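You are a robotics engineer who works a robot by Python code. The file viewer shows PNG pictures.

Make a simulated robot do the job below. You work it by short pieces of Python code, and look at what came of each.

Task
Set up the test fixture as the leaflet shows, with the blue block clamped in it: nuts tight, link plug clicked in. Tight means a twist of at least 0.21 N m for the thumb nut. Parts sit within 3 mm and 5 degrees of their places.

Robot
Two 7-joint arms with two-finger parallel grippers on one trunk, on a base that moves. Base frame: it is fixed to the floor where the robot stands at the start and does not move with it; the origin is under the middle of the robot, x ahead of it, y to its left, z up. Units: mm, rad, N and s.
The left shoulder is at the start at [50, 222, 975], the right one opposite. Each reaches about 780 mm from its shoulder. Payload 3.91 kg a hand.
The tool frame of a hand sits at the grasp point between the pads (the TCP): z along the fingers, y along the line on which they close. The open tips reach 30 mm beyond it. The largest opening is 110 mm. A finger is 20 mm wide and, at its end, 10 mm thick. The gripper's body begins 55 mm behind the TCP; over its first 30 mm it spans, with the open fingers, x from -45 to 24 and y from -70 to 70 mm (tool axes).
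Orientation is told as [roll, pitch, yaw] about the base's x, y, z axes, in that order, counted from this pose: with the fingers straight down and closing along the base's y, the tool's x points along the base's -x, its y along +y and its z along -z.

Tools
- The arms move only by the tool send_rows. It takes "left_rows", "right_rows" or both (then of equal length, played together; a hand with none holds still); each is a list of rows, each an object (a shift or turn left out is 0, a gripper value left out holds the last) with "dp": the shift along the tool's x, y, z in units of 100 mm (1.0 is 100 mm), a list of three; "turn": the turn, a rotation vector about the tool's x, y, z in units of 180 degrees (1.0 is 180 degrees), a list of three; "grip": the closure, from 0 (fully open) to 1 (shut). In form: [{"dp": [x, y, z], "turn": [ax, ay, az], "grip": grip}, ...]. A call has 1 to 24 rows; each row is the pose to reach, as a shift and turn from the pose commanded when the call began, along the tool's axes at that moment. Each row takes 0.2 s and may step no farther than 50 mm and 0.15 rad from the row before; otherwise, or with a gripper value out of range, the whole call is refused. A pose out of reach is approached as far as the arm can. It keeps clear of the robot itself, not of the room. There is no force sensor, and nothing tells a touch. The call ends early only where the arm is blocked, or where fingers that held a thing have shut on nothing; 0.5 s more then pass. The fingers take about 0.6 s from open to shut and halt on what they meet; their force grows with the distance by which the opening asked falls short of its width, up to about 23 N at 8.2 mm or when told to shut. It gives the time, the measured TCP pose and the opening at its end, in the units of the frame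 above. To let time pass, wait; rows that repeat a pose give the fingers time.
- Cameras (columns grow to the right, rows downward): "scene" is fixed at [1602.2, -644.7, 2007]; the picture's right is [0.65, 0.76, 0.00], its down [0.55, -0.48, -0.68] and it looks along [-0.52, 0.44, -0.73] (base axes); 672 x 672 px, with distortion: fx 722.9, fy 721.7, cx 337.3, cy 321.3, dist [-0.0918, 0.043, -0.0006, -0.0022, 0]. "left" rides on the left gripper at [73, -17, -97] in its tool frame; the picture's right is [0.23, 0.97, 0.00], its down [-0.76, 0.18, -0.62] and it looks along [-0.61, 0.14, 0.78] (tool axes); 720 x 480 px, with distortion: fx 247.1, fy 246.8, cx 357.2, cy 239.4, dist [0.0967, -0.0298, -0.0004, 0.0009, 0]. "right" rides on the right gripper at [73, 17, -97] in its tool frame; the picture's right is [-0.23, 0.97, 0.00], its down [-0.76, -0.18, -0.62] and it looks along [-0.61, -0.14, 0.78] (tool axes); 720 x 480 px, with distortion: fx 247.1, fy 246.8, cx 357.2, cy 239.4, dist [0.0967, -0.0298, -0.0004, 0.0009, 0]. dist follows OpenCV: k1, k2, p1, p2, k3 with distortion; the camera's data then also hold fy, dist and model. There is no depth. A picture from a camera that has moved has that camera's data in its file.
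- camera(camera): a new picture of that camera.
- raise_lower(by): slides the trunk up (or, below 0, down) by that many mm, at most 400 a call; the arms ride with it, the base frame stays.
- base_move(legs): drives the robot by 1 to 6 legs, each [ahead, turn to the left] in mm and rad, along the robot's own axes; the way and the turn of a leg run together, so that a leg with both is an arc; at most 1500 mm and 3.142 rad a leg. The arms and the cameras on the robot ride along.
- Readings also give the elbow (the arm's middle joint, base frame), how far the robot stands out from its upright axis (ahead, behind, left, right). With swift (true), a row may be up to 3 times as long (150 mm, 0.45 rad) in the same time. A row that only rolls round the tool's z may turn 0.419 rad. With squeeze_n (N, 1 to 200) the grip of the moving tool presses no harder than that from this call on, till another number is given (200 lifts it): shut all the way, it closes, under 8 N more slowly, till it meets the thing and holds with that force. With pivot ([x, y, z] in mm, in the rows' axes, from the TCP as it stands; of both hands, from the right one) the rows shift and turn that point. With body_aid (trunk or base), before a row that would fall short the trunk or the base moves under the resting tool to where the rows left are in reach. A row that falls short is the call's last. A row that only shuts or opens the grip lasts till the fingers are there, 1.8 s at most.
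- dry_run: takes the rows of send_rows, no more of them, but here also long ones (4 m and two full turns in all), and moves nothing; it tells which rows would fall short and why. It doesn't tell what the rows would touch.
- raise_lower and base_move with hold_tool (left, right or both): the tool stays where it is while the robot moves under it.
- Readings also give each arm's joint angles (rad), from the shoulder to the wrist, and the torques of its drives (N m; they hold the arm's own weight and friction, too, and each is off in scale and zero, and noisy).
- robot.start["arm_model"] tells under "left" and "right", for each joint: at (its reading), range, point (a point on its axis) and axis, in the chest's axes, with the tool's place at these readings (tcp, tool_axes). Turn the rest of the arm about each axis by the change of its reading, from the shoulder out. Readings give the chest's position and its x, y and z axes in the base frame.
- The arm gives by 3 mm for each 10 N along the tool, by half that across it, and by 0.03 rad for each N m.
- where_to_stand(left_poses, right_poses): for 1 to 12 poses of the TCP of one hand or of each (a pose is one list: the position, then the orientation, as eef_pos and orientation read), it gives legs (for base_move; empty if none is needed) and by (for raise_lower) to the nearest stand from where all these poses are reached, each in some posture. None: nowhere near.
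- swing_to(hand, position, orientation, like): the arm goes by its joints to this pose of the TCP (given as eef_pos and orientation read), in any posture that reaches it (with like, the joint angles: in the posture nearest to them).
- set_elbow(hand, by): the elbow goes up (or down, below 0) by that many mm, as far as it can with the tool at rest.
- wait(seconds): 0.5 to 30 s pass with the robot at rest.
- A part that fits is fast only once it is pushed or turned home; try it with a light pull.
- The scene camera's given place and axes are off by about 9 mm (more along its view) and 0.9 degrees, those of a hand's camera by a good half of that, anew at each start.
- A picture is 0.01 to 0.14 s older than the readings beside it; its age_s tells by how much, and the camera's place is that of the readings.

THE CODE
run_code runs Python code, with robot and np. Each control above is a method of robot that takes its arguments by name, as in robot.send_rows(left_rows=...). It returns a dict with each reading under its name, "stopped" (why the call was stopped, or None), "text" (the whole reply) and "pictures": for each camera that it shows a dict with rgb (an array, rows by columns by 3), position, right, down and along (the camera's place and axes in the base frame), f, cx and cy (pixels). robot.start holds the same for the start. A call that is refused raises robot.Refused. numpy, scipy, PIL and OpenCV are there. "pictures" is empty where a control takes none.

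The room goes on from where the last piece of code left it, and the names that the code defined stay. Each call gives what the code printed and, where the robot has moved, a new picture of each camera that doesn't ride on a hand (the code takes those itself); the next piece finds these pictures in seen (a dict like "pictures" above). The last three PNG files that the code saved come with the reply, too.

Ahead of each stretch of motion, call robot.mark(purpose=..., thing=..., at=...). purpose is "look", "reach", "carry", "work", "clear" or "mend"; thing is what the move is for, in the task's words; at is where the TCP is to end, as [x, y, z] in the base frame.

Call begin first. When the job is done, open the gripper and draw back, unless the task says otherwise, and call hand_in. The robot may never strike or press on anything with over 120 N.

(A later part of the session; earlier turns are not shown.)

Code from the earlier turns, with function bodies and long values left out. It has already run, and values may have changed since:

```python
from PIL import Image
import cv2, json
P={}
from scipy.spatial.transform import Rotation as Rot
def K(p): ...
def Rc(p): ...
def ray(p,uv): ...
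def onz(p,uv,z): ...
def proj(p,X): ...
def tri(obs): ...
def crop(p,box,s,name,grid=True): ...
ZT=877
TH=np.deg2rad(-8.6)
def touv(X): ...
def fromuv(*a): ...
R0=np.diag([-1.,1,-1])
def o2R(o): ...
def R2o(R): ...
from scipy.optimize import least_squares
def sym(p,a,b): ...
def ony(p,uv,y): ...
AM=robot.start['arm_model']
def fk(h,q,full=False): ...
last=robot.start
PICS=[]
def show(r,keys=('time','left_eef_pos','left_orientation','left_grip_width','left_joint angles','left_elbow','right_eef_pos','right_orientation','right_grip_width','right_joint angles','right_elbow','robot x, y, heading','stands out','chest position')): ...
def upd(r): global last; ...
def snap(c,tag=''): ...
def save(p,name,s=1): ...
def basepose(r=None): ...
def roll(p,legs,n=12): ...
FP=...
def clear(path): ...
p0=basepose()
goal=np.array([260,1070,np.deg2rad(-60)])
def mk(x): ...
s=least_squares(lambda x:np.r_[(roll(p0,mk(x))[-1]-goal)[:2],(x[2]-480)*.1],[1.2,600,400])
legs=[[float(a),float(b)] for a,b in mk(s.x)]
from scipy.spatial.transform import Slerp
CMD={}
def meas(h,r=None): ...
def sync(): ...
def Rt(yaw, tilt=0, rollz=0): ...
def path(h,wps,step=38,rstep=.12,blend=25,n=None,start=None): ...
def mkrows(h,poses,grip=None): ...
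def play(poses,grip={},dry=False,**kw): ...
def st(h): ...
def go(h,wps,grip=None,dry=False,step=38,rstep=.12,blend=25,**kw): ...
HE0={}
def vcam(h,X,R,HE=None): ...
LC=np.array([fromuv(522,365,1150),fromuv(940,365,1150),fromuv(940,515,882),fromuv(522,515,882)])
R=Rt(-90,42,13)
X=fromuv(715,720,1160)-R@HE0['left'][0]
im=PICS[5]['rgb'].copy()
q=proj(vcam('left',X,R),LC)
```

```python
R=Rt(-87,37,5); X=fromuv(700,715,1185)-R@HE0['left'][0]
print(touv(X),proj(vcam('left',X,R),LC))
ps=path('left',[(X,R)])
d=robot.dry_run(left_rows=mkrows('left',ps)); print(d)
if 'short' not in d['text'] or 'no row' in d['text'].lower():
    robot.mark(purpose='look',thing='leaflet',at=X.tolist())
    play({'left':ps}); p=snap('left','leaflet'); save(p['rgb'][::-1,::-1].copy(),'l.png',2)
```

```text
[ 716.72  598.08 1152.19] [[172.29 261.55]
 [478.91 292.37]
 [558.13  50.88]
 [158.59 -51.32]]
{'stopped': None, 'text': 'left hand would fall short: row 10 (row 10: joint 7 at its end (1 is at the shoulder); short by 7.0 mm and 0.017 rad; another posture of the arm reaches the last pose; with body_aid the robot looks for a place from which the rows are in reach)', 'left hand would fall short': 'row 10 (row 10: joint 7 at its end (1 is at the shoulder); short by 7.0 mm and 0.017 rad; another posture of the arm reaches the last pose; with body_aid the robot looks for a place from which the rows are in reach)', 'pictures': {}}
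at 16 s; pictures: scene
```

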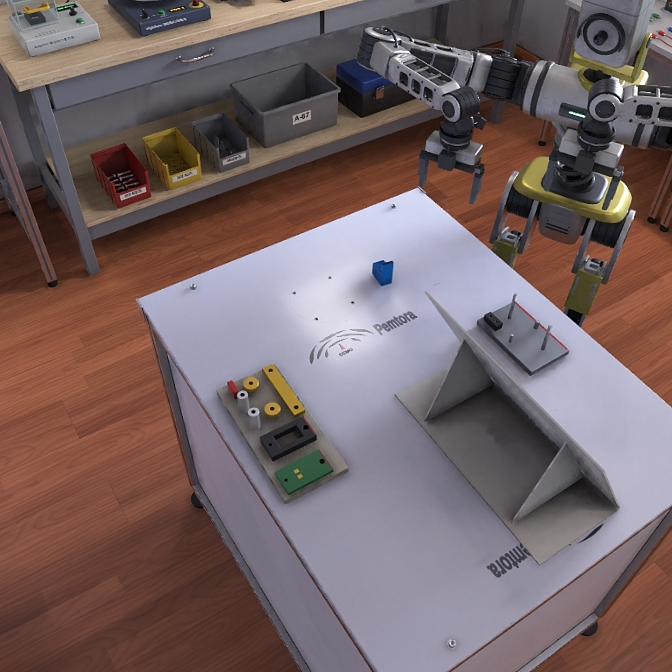

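```python
MASK={}
m=np.full((480,720),255,np.uint8)
cv2.fillPoly(m,[np.array([(0,325),(35,285),(72,255),(100,252),(185,183),(207,182),(228,158),(253,160),(254,200),(197,287),(490,325),(446,238),(463,209),(478,210),(497,240),(515,246),(578,330),(625,348),(720,470),(720,480),(0,480)])],0); MASK['left']=m
m=np.full((480,720),255,np.uint8)
cv2.fillPoly(m,[np.array([(40,480),(82,418),(140,330),(158,324),(210,252),(225,244),(243,216),(256,215),(271,240),(234,324),(493,285),(447,205),(448,173),(468,171),(486,194),(504,195),(572,266),(608,290),(640,345),(625,372),(710,480)])],0); MASK['right']=m
a,b=np.meshgrid(np.linspace(0,1,22),np.linspace(0,1,16)); a=a.ravel()[:,None]; b=b.ravel()[:,None]
G=LC[0]+a*(LC[1]-LC[0])+b*(LC[3]-LC[0])
def visible(h,q):
    ok=(q[:,0]>0)&(q[:,0]<719)&(q[:,1]>0)&(q[:,1]<479); qi=np.clip(q.astype(int),0,[719,479]); return ok&(MASK[h][qi[:,1],qi[:,0]]>0)
def chest(r=None):
    r=r or last; return np.array(r['chest position'],float),np.array(r['chest axes'],float).T
def jac(h,q):
    m=AM[h]; R=np.eye(3); t=np.zeros(3); ps=[];ax=[]
    for i in range(7):
        p=np.array(m['point'][i]); a=np.array(m['axis'][i]); a=a/np.linalg.norm(a); ps.append(R@p+t); ax.append(R@a)
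        Ri=cv2.Rodrigues(a*(q[i]-m['at'][i]))[0]; t=R@(p-Ri@p)+t; R=R@Ri
    X=R@np.array(m['tcp'])+t; ps=np.array(ps); ax=np.array(ax)
    return X,R@np.array(m['tool_axes']).T,np.r_[np.cross(ax,X-ps).T/300,ax.T],ps
def follow(h,poses,q=None,ch=None):
    q=np.array(last[h+'_joint angles'] if q is None else q,float); C,A=ch or chest()
    for X,R in poses:
        Xc=A.T@(X-C); Rcx=A.T@R
        for k in range(4):
            x,r,J,ps=jac(h,q); e=np.r_[(Xc-x)/300,cv2.Rodrigues(Rcx@r.T)[0].ravel()]
            q=q+J.T@np.linalg.solve(J@J.T+1e-3*np.eye(6),e)
    return q,np.linalg.norm(e),C+A@ps[3]
print(follow('left',ps))
rng=np.random.default_rng(0); res=[]
for i in range(6000):
    x=np.array([rng.uniform(-100,-55),rng.uniform(20,55),rng.uniform(-25,10),rng.uniform(600,800),rng.uniform(660,780),rng.uniform(1100,1280)])
    R=Rt(*x[:3]); X=fromuv(*x[3:])-R@HE0['left'][0]; c=vcam('left',X,R)
    vis=visible('left',proj(c,G)).mean(); q=proj(c,LC); 
    if vis>.9: res.append((vis**8*min(np.linalg.norm(q[0]-q[1])/418,np.linalg.norm(q[1]-q[2])/307,np.linalg.norm(q[0]-q[3])/307),vis,x,X,R))
res.sort(key=lambda t:-t[0]); n=0; cand=[]
for sc,vis,x,X,R in res[:150]:
    q,e,el=follow('left',path('left',[(X,R)]))
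    if q[6]>-2.85 and e<.01:
        print(round(sc,2),round(vis,2),x,q,robot.dry_run(left_rows=mkrows('left',path('left',[(X,R)])))['text'][:80]); cand.append((X,R)); n+=1
        if n>5: break
```

```text
(array([ 1.94,  0.61, -1.8 ,  1.22, -1.38,  1.02, -3.06]), np.float64(5.38535261193531e-07), array([1323.63,  634.29, 1271.87]))
code10:10: RuntimeWarning: invalid value encountered in cast
  ok=(q[:,0]>0)&(q[:,0]<719)&(q[:,1]>0)&(q[:,1]<479); qi=np.clip(q.astype(int),0,[719,479]); return ok&(MASK[h][qi[:,1],qi[:,0]]>0)
0.4 0.93 [ -97.81   42.96    8.89  612.84  751.18 1141.16] [ 1.96  0.7  -1.84  1.71 -1.58  0.82 -2.85] every row is in reach
0.34 0.93 [ -98.93   40.21   -5.16  600.13  761.33 1245.35] [ 2.09  0.67 -1.71  1.57 -1.35  1.07 -2.77] every row is in reach
0.33 0.92 [ -87.73   36.16    6.19  619.62  742.29 1200.19] [ 2.05  0.62 -1.82  1.53 -1.46  1.05 -2.78] every row is in reach
0.32 0.93 [ -86.06   48.67    9.87  604.03  772.56 1120.97] [ 2.05  0.76 -1.99  1.9  -1.93  0.76 -2.38] every row is in reach
0.32 0.94 [ -78.81   26.75   -9.59  603.84  746.29 1277.72] [ 2.17  0.54 -1.83  1.34 -1.3   1.34 -2.51] every row is in reach
0.32 0.92 [ -85.52   29.22   -1.5   638.81  747.35 1263.74] [ 2.11  0.58 -1.78  1.31 -1.31  1.29 -2.81] every row is in reach
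at 16 s; pictures: scene
```

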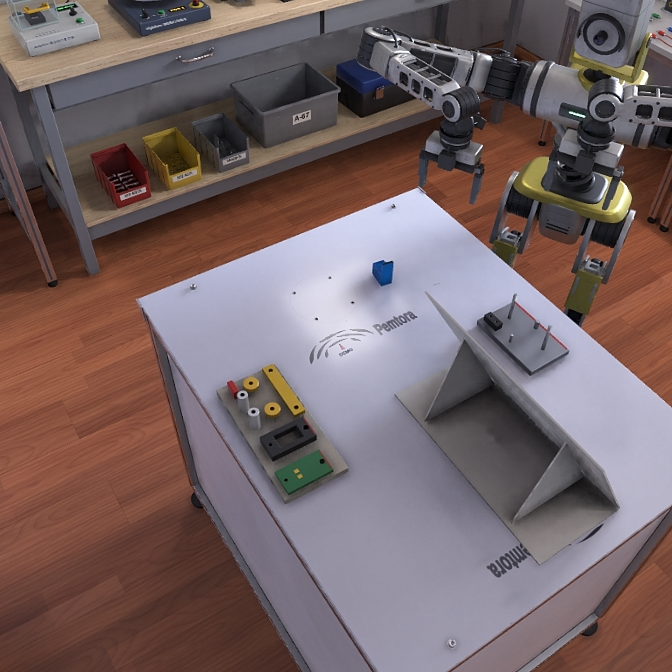

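```python
def ok(poses):
    n=max(len(v) for v in poses.values()); poses={h:list(v)+[v[-1]]*(n-len(v)) for h,v in poses.items()}
    idx=np.unique(np.linspace(0,n-1,min(n,24)).round().astype(int))
    t=robot.dry_run(**{h+'_rows':mkrows(h,[v[i] for i in idx]) for h,v in poses.items()})['text']
    if 'every row is in reach' not in t: print(t); return False
    return True
for x in [(-88,46,10,660,735,1130),(-88,46,10,645,740,1130),(-88,46,10,630,745,1130)]:
    R=Rt(*x[:3]); X=fromuv(*x[3:])-R@HE0['left'][0]; ps=path('left',[(X,R)]); c=vcam('left',X,R)
    print(x,visible('left',proj(c,G)).mean(),proj(c,LC).round().tolist(),follow('left',ps)[0])
    if follow('left',ps)[0][6]>-2.9 and ok({'left':ps}):
        robot.mark(purpose='look',thing='leaflet',at=X.tolist())
        play({'left':ps}); p=snap('left','leaflet'); save(p['rgb'][::-1,::-1].copy(),'l.png',2); break
```

```text
(-88, 46, 10, 660, 735, 1130) 0.8806818181818182 [[240.0, 273.0], [525.0, 284.0], [636.0, 22.0], [193.0, -26.0]] [ 1.95  0.72 -1.9   1.59 -1.66  0.76 -2.8 ]
left uv [ 667.36  612.18 1112.8 ] err [-0.95 -1.27 -3.66] rot mrad [-0. -1. -2.] w 110.1 
   q [1.937, 0.719, -1.895, 1.588, -1.66, 0.754, -2.803] tq [13.7, -0.84, 6.29, -1.28, -0.33, -0.58, 0.01] elbow [ 732. 1028. 1262.]
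pic 8 left leaflet
at 18 s; pictures: scene, l.png
```

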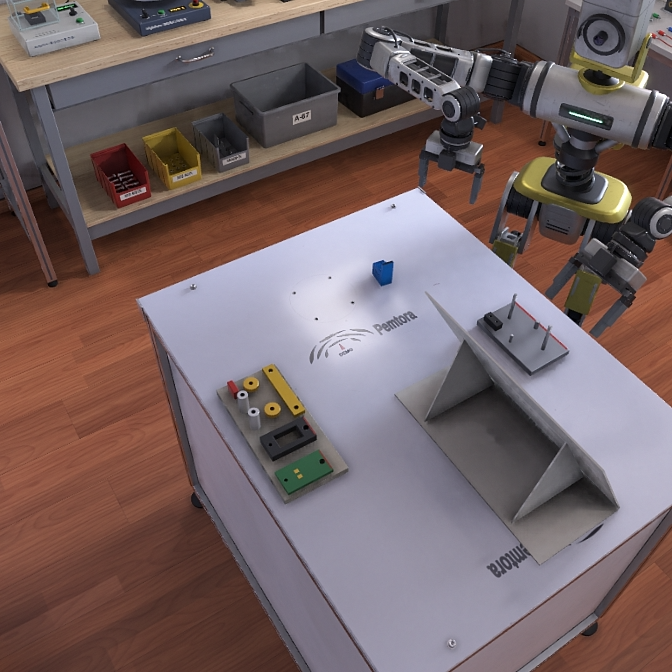

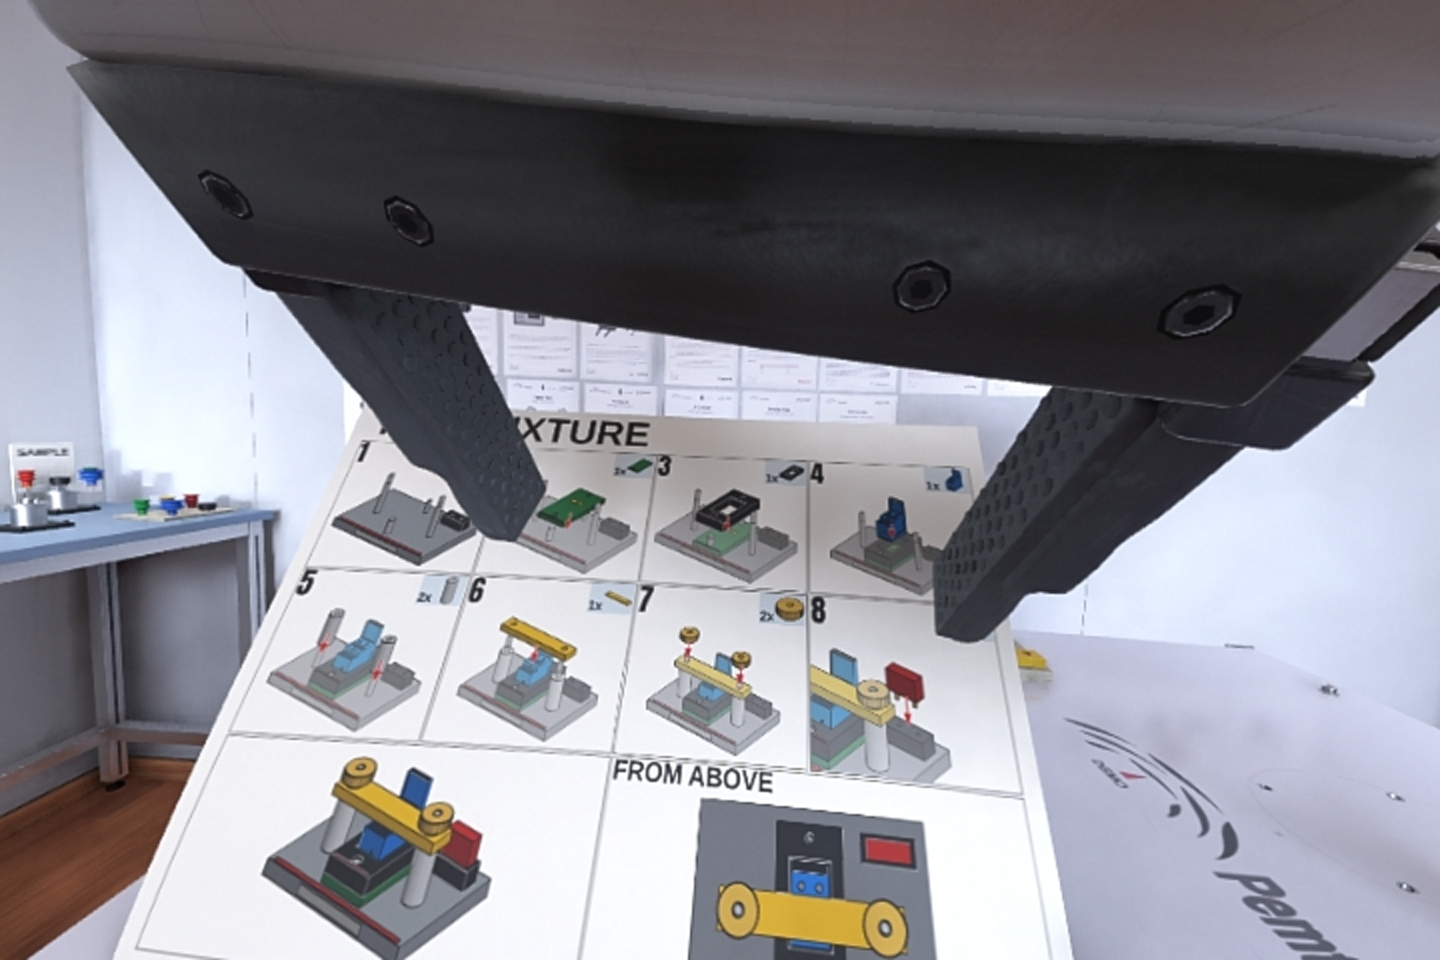

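```python
def snap(c,tag='',n=6):
    ps=[robot.camera(camera=c)['pictures'][c] for i in range(n)]
    p=dict(ps[-1]); p['cam']=c; p['tag']=tag
    A=np.array([q['rgb'] for q in ps],np.float32)
    p['rgb']=A[1:].mean(0).round().astype(np.uint8)
    p['rd']={k:v for k,v in last.items() if k not in('pictures','arm_model')}; p['cmd']=dict(CMD)
    p['id']=len(PICS); PICS.append(p); print('pic',p['id'],c,tag,'posspread',np.ptp([q['position'] for q in ps],axis=0),'diff',np.abs(A[1]-A[-1]).mean().round(2)); return p
p=snap('left','leaflet'); im=p['rgb'][::-1,::-1].copy()
crop(im,(240,215,500,395),5,'a.png',False); crop(im,(110,290,490,480),4,'b.png',False)
q=snap('right','F0'); snap('scene','F0')
a=cv2.resize(PICS[5]['rgb'][140:315,250:410],None,fx=5,fy=5,interpolation=cv2.INTER_CUBIC)[::-1,::-1]
b=cv2.resize(PICS[5]['rgb'][120:207,50:140],(900,875),interpolation=cv2.INTER_CUBIC)[::-1,::-1]
save(np.hstack([a,b]),'c.png')
print(p['position'],vcam('left',*meas('left'))['position'],vcam('left',*CMD['left'])['position'])
C,A=chest(); print(C+A@fk('left',last['left_joint angles'])[0],meas('left')[0],CMD['left'][0],C)
```

```text
pic 9 left leaflet posspread [0. 0. 0.] diff 7.14
pic 10 right F0 posspread [0. 0. 0.] diff 14.13
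pic 11 scene F0 posspread [0. 0. 0.] diff 0.8
[1227.5  381.3 1127. ] [1226.95  380.61 1126.35] [1227.89  381.74 1130.  ]
[1217.42  259.1  1112.49] [1216.8  259.2 1112.8] [1217.93  260.32 1116.46] [ 871.2  777.8 1183.3]
at 18 s; pictures: a.png, b.png, c.png
```

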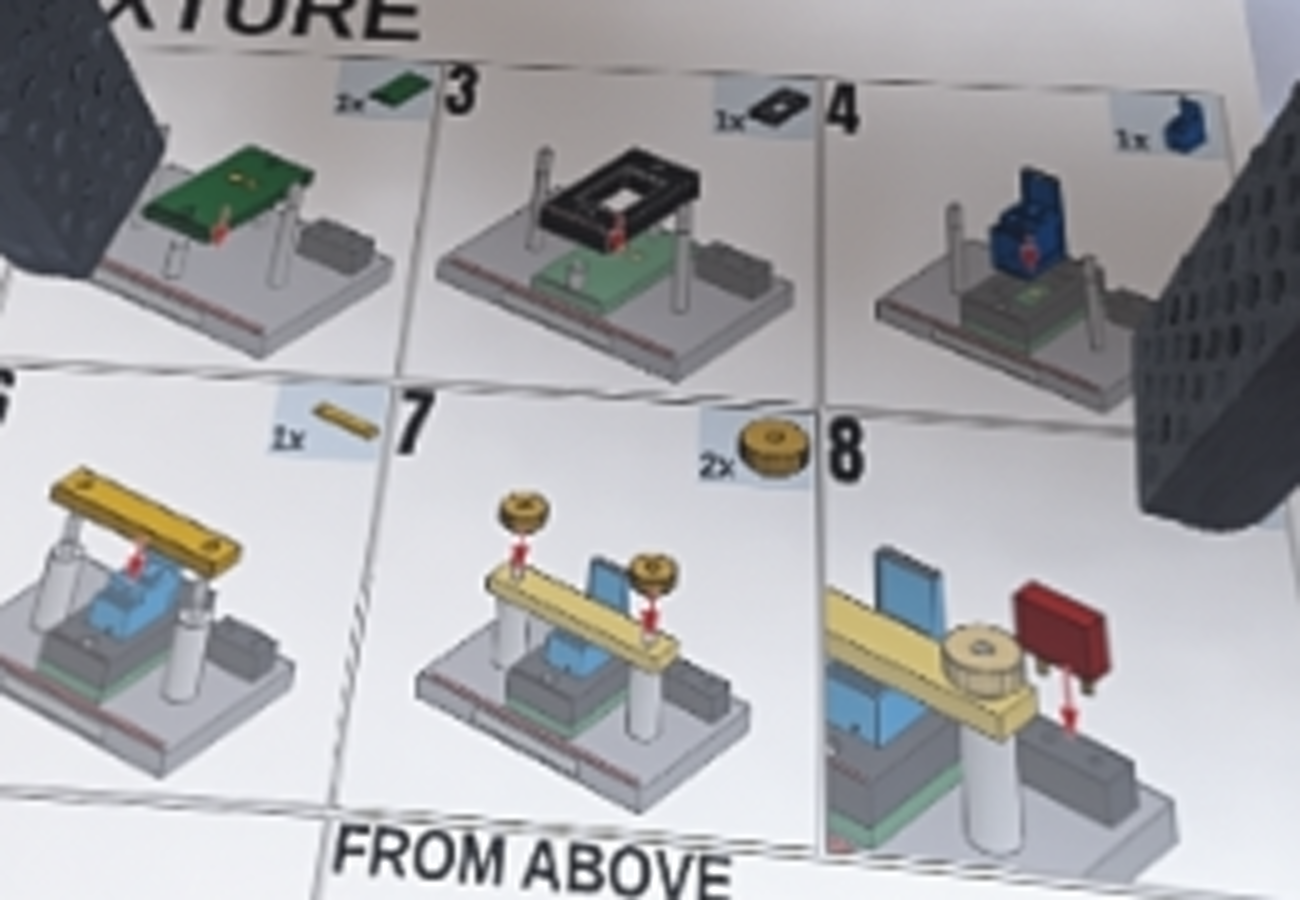

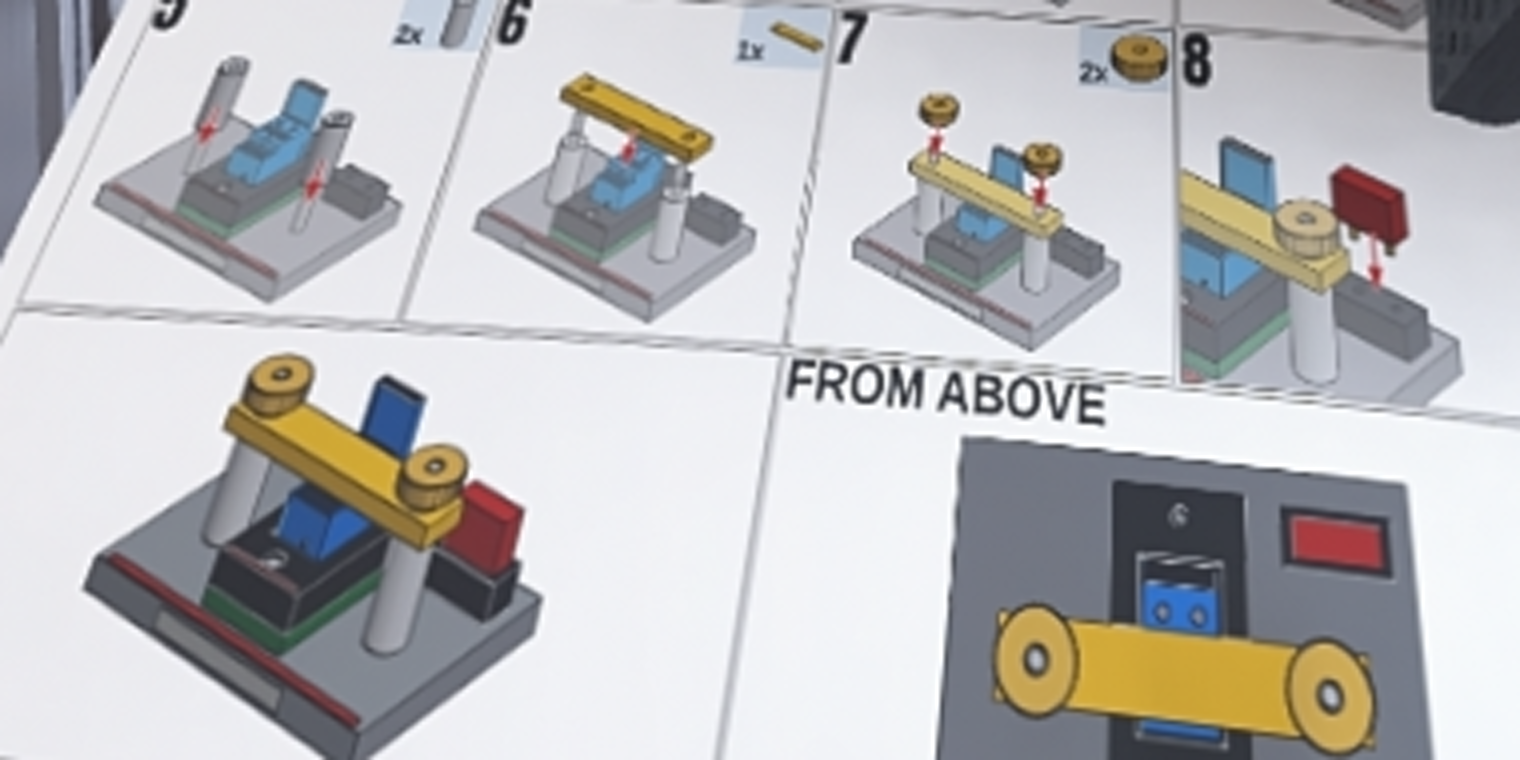

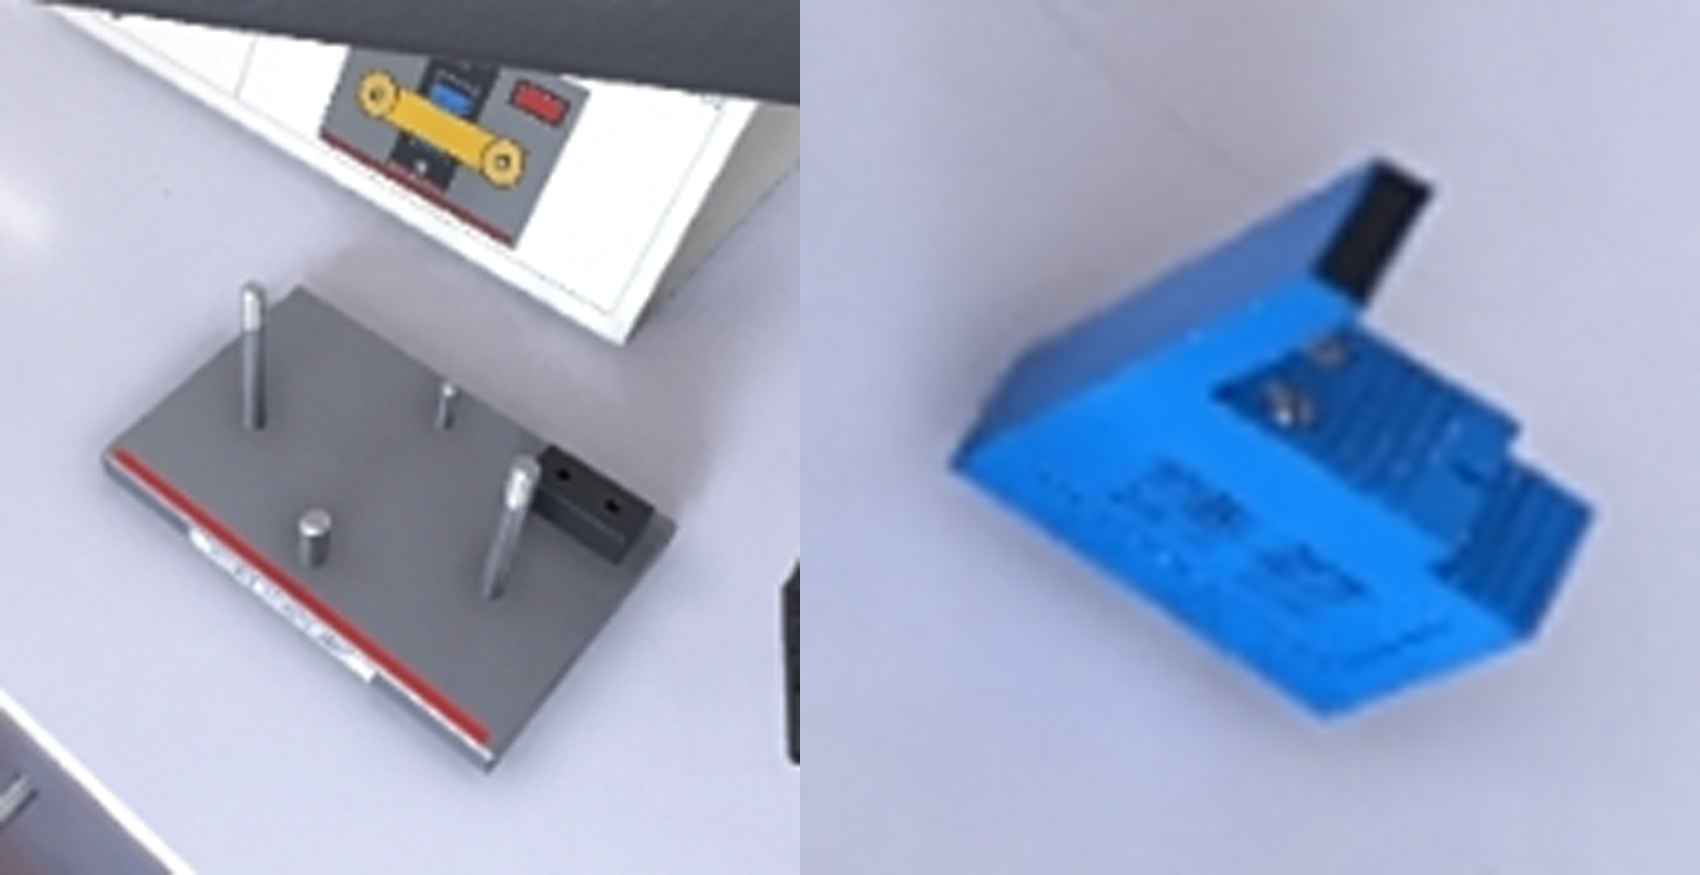

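```python
def chest_at(u,v,hd,z=1184): return fromuv(u,v,z),Rot.from_euler('z',TH+np.deg2rad(hd)).as_matrix()
def rob(x,y,z,yaw,ch=None,tilt=0):
    C,A=ch or chest(); hd=np.rad2deg(np.arctan2(A[1,0],A[0,0])-TH)
    return np.r_[(C+A@[x,y,0])[:2],z],Rt(hd+yaw,tilt)
def ik(h,X,R,q0,elz,ch=None):
    C,A=ch or chest(); rg=np.array(AM[h]['range'])
    def f(q):
        x,r,J,ps=jac(h,q); return np.r_[C+A@x-X,300*cv2.Rodrigues(A@r@R.T)[0].ravel(),.02*((C+A@ps[3])[2]-elz)]
    s=least_squares(f,np.clip(q0,rg[:,0]+.05,rg[:,1]-.05),bounds=(rg[:,0]+.03,rg[:,1]-.03)); return s.x,np.abs(s.fun[:6]).max(),jac(h,s.x)[3][3]
chT=chest_at(280,-290,70); chF=chest_at(320,1060,-55)
TL=rob(430,30,1040,110); TR=rob(455,-170,1040,110)
for elz in(1130,1160,1200,1250,1300):
    q,e,el=ik('left',*TL,[1.8,.6,-1.6,1.5,-1.2,1.6,0],elz)
    s0=rob(430,30,1040,110,chT); q1,_,el1=follow('left',path('left',[(fromuv(515,92,920),Rt(180))],start=s0),q,chT)
    s1=rob(430,30,1040,110,chF); q2,_,el2=follow('left',path('left',[(fromuv(538,640,1040),Rt(180)),(fromuv(538,640,925),Rt(180))],start=s1),q,chF)
    print('L',elz,q,round(e,2),el,'\n    T',q1,touv(el1).round(),'F',q2,touv(el2).round())
for elz in(1130,1160,1200,1250):
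    q,e,el=ik('right',*TR,[1.8,.6,-1.6,1.5,-1.2,1.6,1.8],elz)
    s0=rob(455,-170,1040,110,chT); q1,_,el1=follow('right',path('right',[(fromuv(590,85,920),Rt(180))],start=s0),q,chT)
    s1=rob(455,-170,1040,110,chF); q2,_,el2=follow('right',path('right',[(fromuv(538,640,1040),Rt(180)),(fromuv(538,640,925),Rt(180))],start=s1),q,chF)
    print('R',elz,q,round(e,2),el,'\n    T',q1,touv(el1).round(),'F',q2,touv(el2).round())
save(PICS[10],'r.png',2)
```

```text
L 1130 [ 1.36  0.27 -1.15  1.64 -1.76  1.94  0.07] 0.0 [336.82 284.31 -53.26] 
    T [ 1.23 -0.09 -1.35  1.21 -1.98  1.67  0.02] [ 227.   79. 1089.] F [ 1.16 -0.07 -1.18  1.16 -2.13  1.76  2.06] [ 656.  900. 1072.]
L 1160 [ 1.47  0.31 -1.29  1.64 -1.65  1.82  0.09] 0.0 [338.38 294.66 -23.33] 
    T [ 1.31 -0.08 -1.47  1.21 -1.85  1.59  0.05] [ 226.   87. 1111.] F [ 1.29 -0.03 -1.39  1.16 -1.91  1.63  2.12] [ 671.  896. 1105.]
L 1200 [ 1.62  0.34 -1.48  1.64 -1.51  1.67  0.09] 0.0 [337.   301.64  16.67] 
    T [ 1.43 -0.08 -1.63  1.21 -1.69  1.47  0.07] [ 228.   93. 1140.] F [ 1.47 -0.02 -1.66  1.16 -1.63  1.45  2.15] [ 678.  890. 1151.]
L 1250 [ 1.81  0.33 -1.72  1.64 -1.35  1.49  0.06] 0.0 [330.12 300.12  66.48] 
    T [ 1.57 -0.1  -1.83  1.21 -1.48  1.32  0.07] [ 235.   93. 1178.] F [ 1.68 -0.08 -1.99  1.16 -1.29  1.23  2.13] [ 666.  882. 1207.]
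L 1300 [ 2.01  0.28 -1.97  1.64 -1.15  1.3  -0.  ] 0.0 [316.92 286.23 116.66] 
    T [ 1.71 -0.15 -2.04  1.21 -1.24  1.17  0.04] [ 247.   84. 1216.] F [ 1.87 -0.21 -2.33  1.16 -0.88  1.01  2.  ] [ 629.  874. 1256.]
R 1130 [ 1.32  0.64 -1.07  1.73 -1.73  1.94  2.22] 0.0 [ 292.84 -386.99  -53.2 ] 
    T [ 1.11  0.64 -1.19  1.69 -1.92  1.7   2.17] [ 737. -162. 1080.] F [ 1.25  0.36 -1.35  1.51 -1.88  1.65  0.14] [ 251.  619. 1098.]
R 1160 [ 1.45  0.69 -1.25  1.73 -1.63  1.82  2.24] 0.0 [ 290.66 -396.84  -23.24] 
    T [ 1.24  0.67 -1.37  1.69 -1.82  1.59  2.21] [ 746. -158. 1109.] F [ 1.32  0.38 -1.45  1.51 -1.8   1.58  0.16] [ 250.  613. 1116.]
R 1200 [ 1.64  0.72 -1.5   1.73 -1.51  1.67  2.24] 0.0 [ 286.82 -402.74   16.67] 
    T [ 1.43  0.68 -1.62  1.69 -1.7   1.45  2.24] [ 750. -152. 1149.] F [ 1.43  0.38 -1.6   1.51 -1.7   1.48  0.18] [ 252.  609. 1143.]
R 1250 [ 1.87  0.7  -1.82  1.73 -1.35  1.49  2.21] 0.0 [ 280.61 -399.21   66.67] 
    T [ 1.66  0.65 -1.93  1.69 -1.54  1.26  2.24] [ 745. -142. 1198.] F [ 1.57  0.36 -1.79  1.51 -1.56  1.35  0.19] [ 258.  608. 1178.]
at 18 s; pictures: r.png
```

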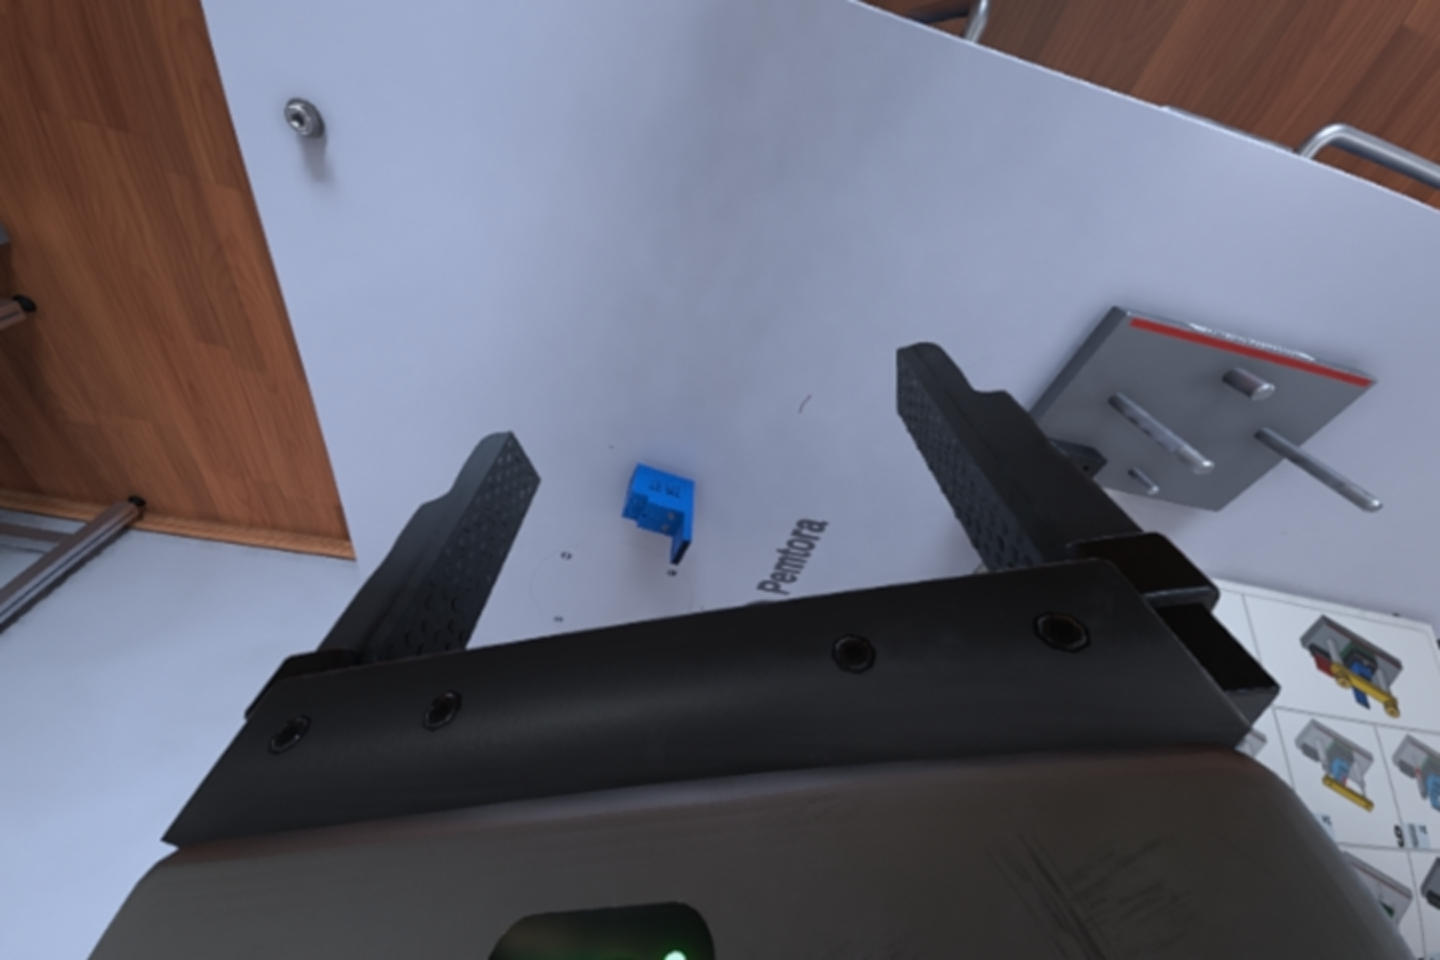

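```python
for n,p,uv in [('leg',PICS[10],(68,252)),('leg',PICS[10],(12,153)),('wall',PICS[10],(170,268)),('wall',PICS[10],(90,257)),('blue leg',PICS[9],(720-57,480-393)),('blue cab',PICS[5],(588,245)),('blue cab',PICS[5],(540,275))]: print(n,touv(onz(p,uv,0)))
for p,uv in [(PICS[10],(425,0)),(PICS[10],(719,105)),(PICS[10],(101,0)),(PICS[10],(178,280)),(PICS[5],(232,0)),(PICS[5],(455,215))]: print('edge',touv(onz(p,uv,ZT)))
TL=rob(430,40,1045,110); TR=rob(455,-185,1045,110)
pl=path('left',[rob(470,70,1075,35),TL],n=36,blend=60); pr=path('right',[rob(400,-205,1058,-125),TR],n=36,blend=60)
for h,ps in(('left',pl),('right',pr)):
    print(max(Rot.from_matrix(a[1].T@b[1]).magnitude() for a,b in zip(ps,ps[1:])),follow(h,ps))
assert ok({'left':pl,'right':pr})
robot.mark(purpose='reach',thing='green board and black nest of the test fixture',at=fromuv(590,85,1045).tolist())
play({'left':pl[:16],'right':pr[:16]}); a=snap('left','way');b=snap('right','way')
play({'left':pl[16:],'right':pr[16:]}); c=snap('left','travel');d=snap('right','travel')
show(last,['stands out'])
save(np.vstack([np.hstack([a['rgb'],b['rgb']]),np.hstack([c['rgb'],d['rgb']])]),'a.png')
```

```text
leg [-1158.4   -712.26     0.  ]
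leg [-1164.71  -100.37     0.  ]
wall [-631.96 -709.42    0.  ]
wall [-1054.11  -725.14     0.  ]
blue leg [2538.3  -633.85    0.  ]
blue cab [2178.88 1041.84    0.  ]
blue cab [2241.96  729.64    0.  ]
edge [254.2  774.12 877.  ]
edge [571.5  779.66 877.  ]
edge [ -1.   700.97 877.  ]
edge [  3.72 351.31 877.  ]
edge [291.47 789.21 877.  ]
edge [702.83 794.   877.  ]
0.09214653496027642 (array([ 2.11,  0.27, -2.08,  1.66, -1.06,  1.22, -0.06]), np.float64(8.41563261665742e-10), array([1244.  ,  589.03, 1323.6 ]))
0.14529732422318897 (array([ 2.12,  0.66, -2.14,  1.73, -1.17,  1.31,  2.12]), np.float64(4.6352755682611827e-10), array([ 594.61,  394.28, 1301.87]))
right hand would fall short: row 17, 18, 19, 20, 21, 22, 23, 24 (row 17: joint 7 at its end (1 is at the shoulder); short by 2.0 mm and 2.199 rad; another posture of the arm reaches the last pose; with body_aid the robot looks for a place from which the rows are in reach)
Traceback (most recent call last):
  File "code14", line 8, in <module>
    assert ok({'left':pl,'right':pr})
           ~~^^^^^^^^^^^^^^^^^^^^^^^^
AssertionError
at 18 s; pictures: scene
```

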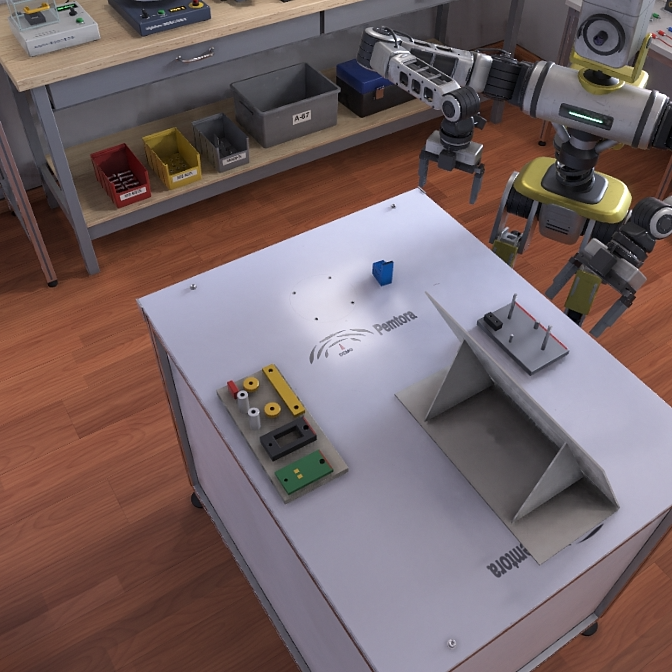

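```python
def mkrows(h,poses,grip=None):
    X0,Rr=CMD[h]; rows=[]; prev=np.zeros(3)
    for i,(X,R) in enumerate(poses):
        v=Rot.from_matrix(Rr.T@R).as_rotvec(); a=np.linalg.norm(v)
        if a>1e-6: v=min([v/a*(a+2*np.pi*k) for k in(-1,0,1)],key=lambda w:np.linalg.norm(w-prev))
        prev=v
        row={'dp':(Rr.T@(X-X0)/100).tolist(),'turn':(v/np.pi).tolist()}
        g=grip[i] if isinstance(grip,list) else grip
        if g is not None: row['grip']=float(np.clip(1-g/110,0,1))
        rows.append(row)
    return rows
assert ok({'left':pl,'right':pr})
robot.mark(purpose='reach',thing='green board and black nest of the test fixture',at=fromuv(590,85,1045).tolist())
play({'left':pl[:16],'right':pr[:16]}); a=snap('left','way');b=snap('right','way')
assert not last['stopped']
play({'left':pl[16:],'right':pr[16:]}); c=snap('left','travel');d=snap('right','travel')
show(last,['stands out'])
save(np.vstack([np.hstack([a['rgb'],b['rgb']]),np.hstack([c['rgb'],d['rgb']])]),'a.png')
```

```text
left uv [ 557.31  679.78 1082.4 ] err [-1.67 -0.65  0.06] rot mrad [ 3.  2. -3.] w 110.1 
   q [2.021, 0.396, -1.915, 1.541, -1.281, 1.37, -1.676] tq [12.67, -0.33, 5.76, -2.38, -0.04, 0.02, -0.08] elbow [ 675.  959. 1301.]
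right uv [ 253.81  631.56 1060.2 ] err [-2.33  1.6   0.47] rot mrad [ 1.  0. -5.] w 110.3 
   q [2.068, 0.902, -1.943, 2.009, -1.285, 1.473, -0.211] tq [8.63, -1.64, 7.54, -1.44, -0.01, -0.01, -0.02] elbow [ -30.  660. 1278.]
pic 12 left way posspread [0. 0. 0.] diff 7.51
pic 13 right way posspread [0. 0. 0.] diff 1.5
left uv [ 488.84  715.24 1045.4 ] err [-1.08 -0.25  0.4 ] rot mrad [ 1. -2.  0.] w 110.1 
   q [2.112, 0.258, -2.087, 1.656, -1.045, 1.213, -0.059] tq [11.84, 0.52, 4.95, -2.84, -0.06, -0.01, -0.08] elbow [ 638.  941. 1327.]
right uv [ 303.65  587.61 1044.2 ] err [-1.02  2.22 -0.8 ] rot mrad [-2.  1. -4.] w 110.3 
   q [2.119, 0.667, -2.143, 1.747, -1.18, 1.307, 2.131] tq [10.78, -1.27, 7.45, -2.02, 0.05, -0.04, 0.01] elbow [  32.  653. 1300.]
pic 14 left travel posspread [0. 0. 0.] diff 3.47
pic 15 right travel posspread [0. 0. 0.] diff 8.33
stands out [522.0, 293.0, 347.0, 466.0]
at 26 s; pictures: scene, a.png
```

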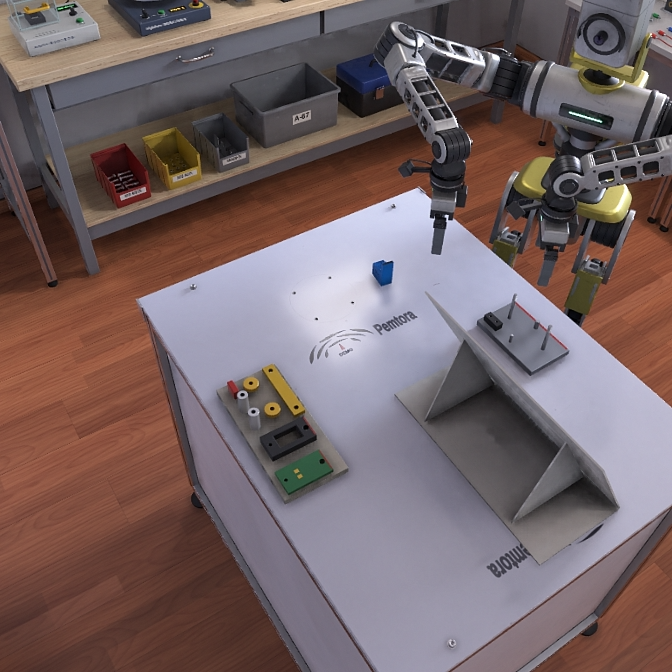

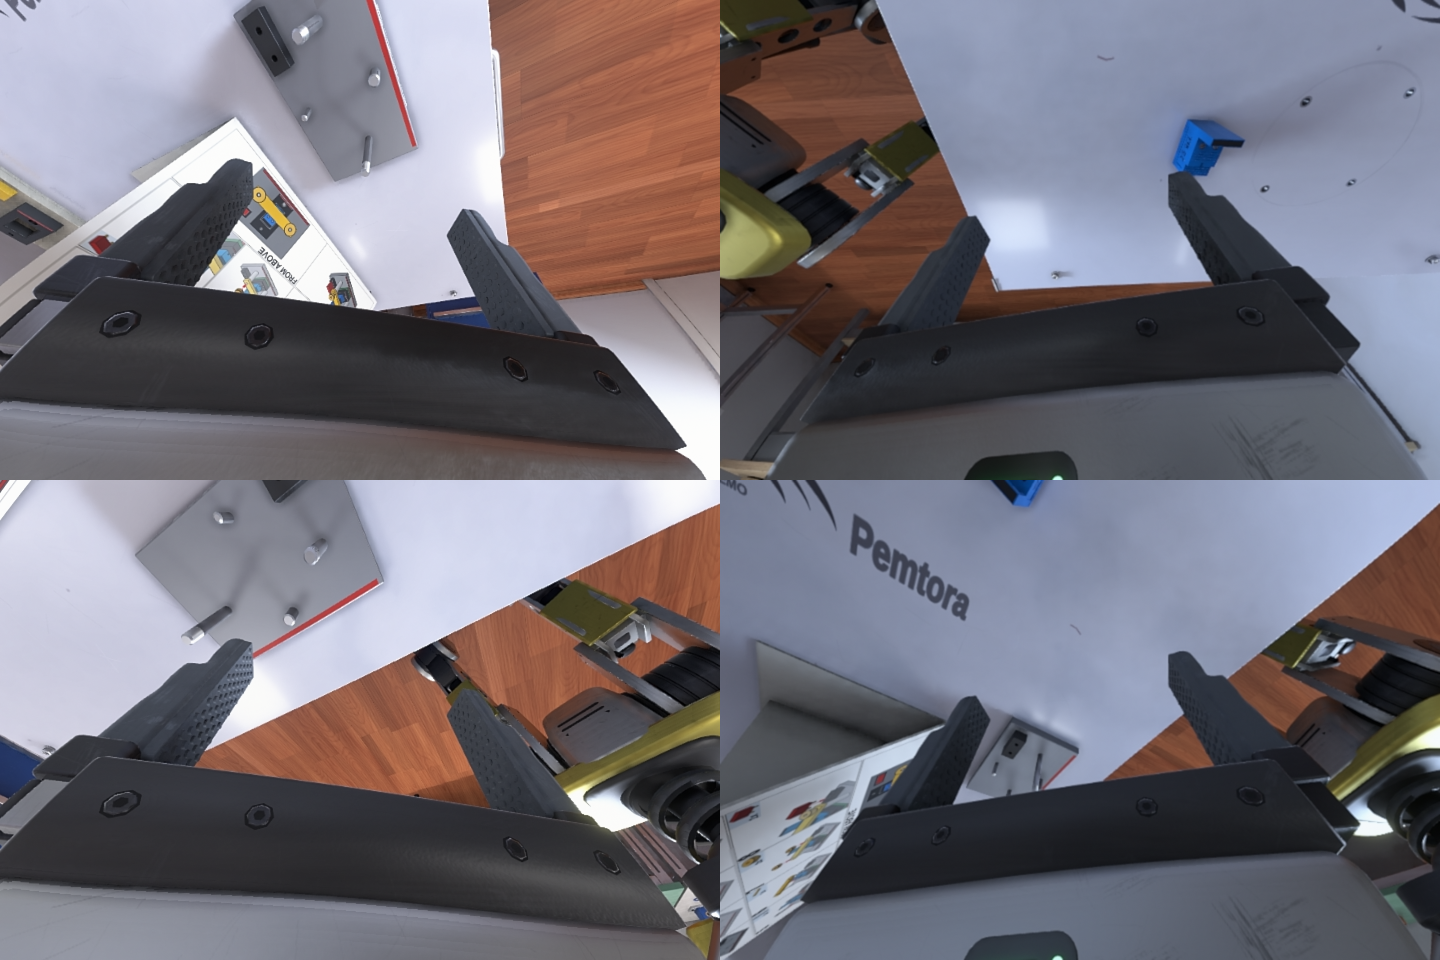

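```python
def clear(path):
    mt=mw=1e9
    for x,y,h in path:
        M=np.array([[np.cos(h),np.sin(h)],[-np.sin(h),np.cos(h)]]); Q=FP@M+[x,y]
        for (a,b,c,d_) in[(0,980,0,785),(120,900,0,825)]:
            d=np.hypot(np.maximum(0,np.maximum(a-Q[:,0],Q[:,0]-b)),np.maximum(0,np.maximum(c-Q[:,1],Q[:,1]-d_))); mt=min(mt,d.min())
        E=np.array([[370,last['stands out'][2]],[0,300],[-293,225],[last['stands out'][0],130]])@M+[x,y]
        mw=min(mw,E[:,1].min()+700,Q[:,1].min()+700)
    return round(mt),round(mw)
D=np.deg2rad
def solve_legs(mk,x0,goal):
    p0=basepose(); s=least_squares(lambda x:(roll(p0,mk(x,p0),1)[-1][:2]-goal[:2]),x0)
    legs=[[float(a),float(b)] for a,b in mk(s.x,p0)]; c=clear(roll(p0,legs)); print('legs',np.round(legs,2).tolist(),'clear',c,'end',roll(p0,legs,1)[-1]); return legs,c
def drive(legs):
    upd(robot.base_move(legs=legs)); sync(); b=basepose(); print('base',b[:2],np.rad2deg(b[2]).round(1),'t',last['time']); assert not last['stopped']
def F2M():
    legs,c=solve_legs(lambda x,p:[[-70,-p[2]],[x[0],0],[-330*D(92),D(92)],[x[1],0]],[-200,-600],np.array([-300,120]))
    assert min(c)>40; drive(legs)
def M2T(goal):
    legs,c=solve_legs(lambda x,p:[[x[0],0],[-285*(np.pi-p[2]),np.pi-p[2]],[x[1],0],[0,D(goal[2])-np.pi]],[-100,-250],np.array(goal))
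    assert min(c)>40; drive(legs)
robot.mark(purpose='reach',thing='green board and black nest of the test fixture',at=fromuv(590,85,1045).tolist())
F2M(); a=snap('left','mid');b=snap('right','mid'); save(np.hstack([a['rgb'],b['rgb']]),'a.png')
```

```text
legs [[-70.0, 1.07], [-184.58, 0.0], [-529.88, 1.61], [-646.81, 0.0]] clear (29, 519) end [-300.    120.      1.61]
Traceback (most recent call last):
  File "code16", line 24, in <module>
    F2M(); a=snap('left','mid');b=snap('right','mid'); save(np.hstack([a['rgb'],b['rgb']]),'a.png')
    ~~~^^
  File "code16", line 19, in F2M
    assert min(c)>40; drive(legs)
           ^^^^^^^^^
AssertionError
at 26 s; pictures: none, as the robot has not moved
```

```python
def F2M():
    for b in(-70,-100,-130,-160):
        legs,c=solve_legs(lambda x,p:[[b,-p[2]],[x[0],0],[-370*D(92),D(92)],[x[1],0]],[-200,-600],np.array([-300,120]))
        if min(c)>40: break
    assert min(c)>40; drive(legs)
robot.mark(purpose='reach',thing='green board and black nest of the test fixture',at=fromuv(590,85,1045).tolist())
F2M(); a=snap('left','mid');b=snap('right','mid'); save(np.hstack([a['rgb'],b['rgb']]),'a.png')
```

```text
legs [[-70.0, 1.07], [-143.16, 0.0], [-594.11, 1.61], [-605.39, 0.0]] clear (29, 519) end [-300.    120.      1.61]
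legs [[-100.0, 1.07], [-119.07, 0.0], [-594.11, 1.61], [-619.96, 0.0]] clear (39, 519) end [-300.    120.      1.61]
legs [[-130.0, 1.07], [-94.97, 0.0], [-594.11, 1.61], [-634.54, 0.0]] clear (47, 519) end [-300.    120.      1.61]
base [-306.34  111.65] 91.0 t 37.6
pic 16 left mid posspread [0. 0. 0.] diff 3.75
pic 17 right mid posspread [0. 0. 0.] diff 8.74
at 38 s; pictures: scene, a.png
```

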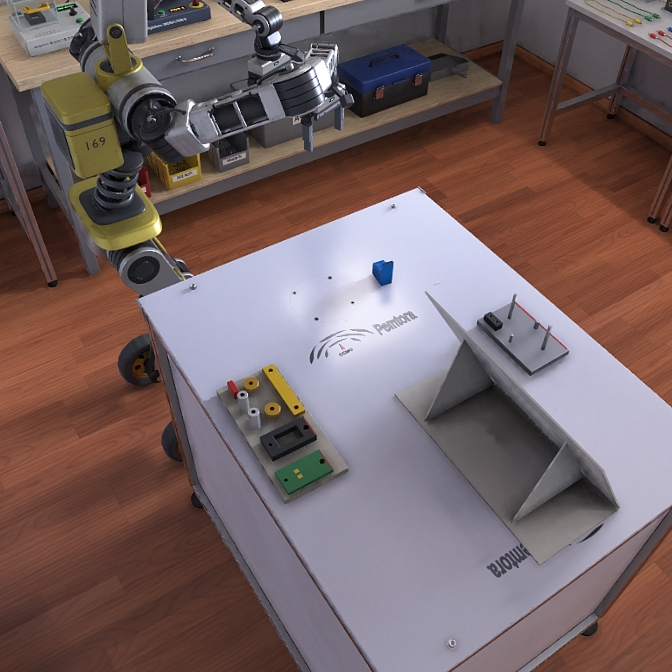

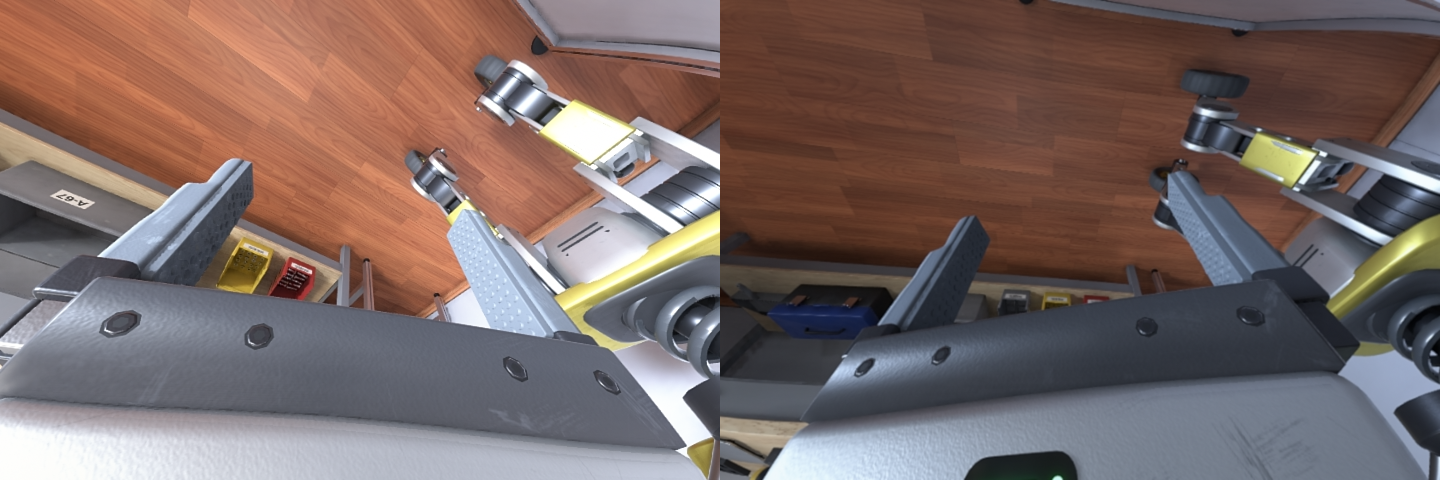

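```python
C,A=chest()
for uv in[(460,80),(529,86),(495,69),(495,97)]: print(A.T@(onz(PICS[17],uv,100)-C))
print('knee',A.T@(tri([(PICS[17],(470,130)),(PICS[16],(497,84))])[0]-C))
for p,uv in[(PICS[17],(690,75)),(PICS[17],(650,135)),(PICS[16],(540,230)),(PICS[16],(660,145)),(PICS[16],(440,298))]: print('wall',touv(onz(p,uv,0)))
goal=[290,-285,70]
legs,c=solve_legs(lambda x,p:[[x[0],0],[-300*(np.pi-p[2]),np.pi-p[2]],[x[1],0],[0,D(goal[2])-np.pi]],[-100,-250],np.array(goal))
```

```text
[   98.32  -179.24 -1084.31]
[ -142.51  -183.58 -1084.27]
[   -4.82  -218.85 -1084.29]
[  -43.89  -142.33 -1084.29]
knee [ 172.09 -115.54 -692.94]
wall [ -24.94 -641.93    0.  ]
wall [-237.02 -670.11    0.  ]
wall [-425.84 -717.55    0.  ]
wall [ 105.27 -703.52    0.  ]
wall [-1154.71  -710.09     0.  ]
legs [[-101.64, 0.0], [-466.26, 1.55], [-294.69, 0.0], [0.0, -1.92]] clear (39, 46) end [ 290.   -285.      1.22]
at 38 s; pictures: none, as the robot has not moved
```

```python
crop(PICS[16],(390,40,660,220),5,'a.png'); crop(PICS[17],(420,55,640,235),5,'b.png')
print(A.T@(PICS[16]['position']-C),A.T@(PICS[17]['position']-C))
```

```text
[473.04 -22.84 -44.09] [ 461.18 -258.31  -42.08]
at 38 s; pictures: a.png, b.png
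```

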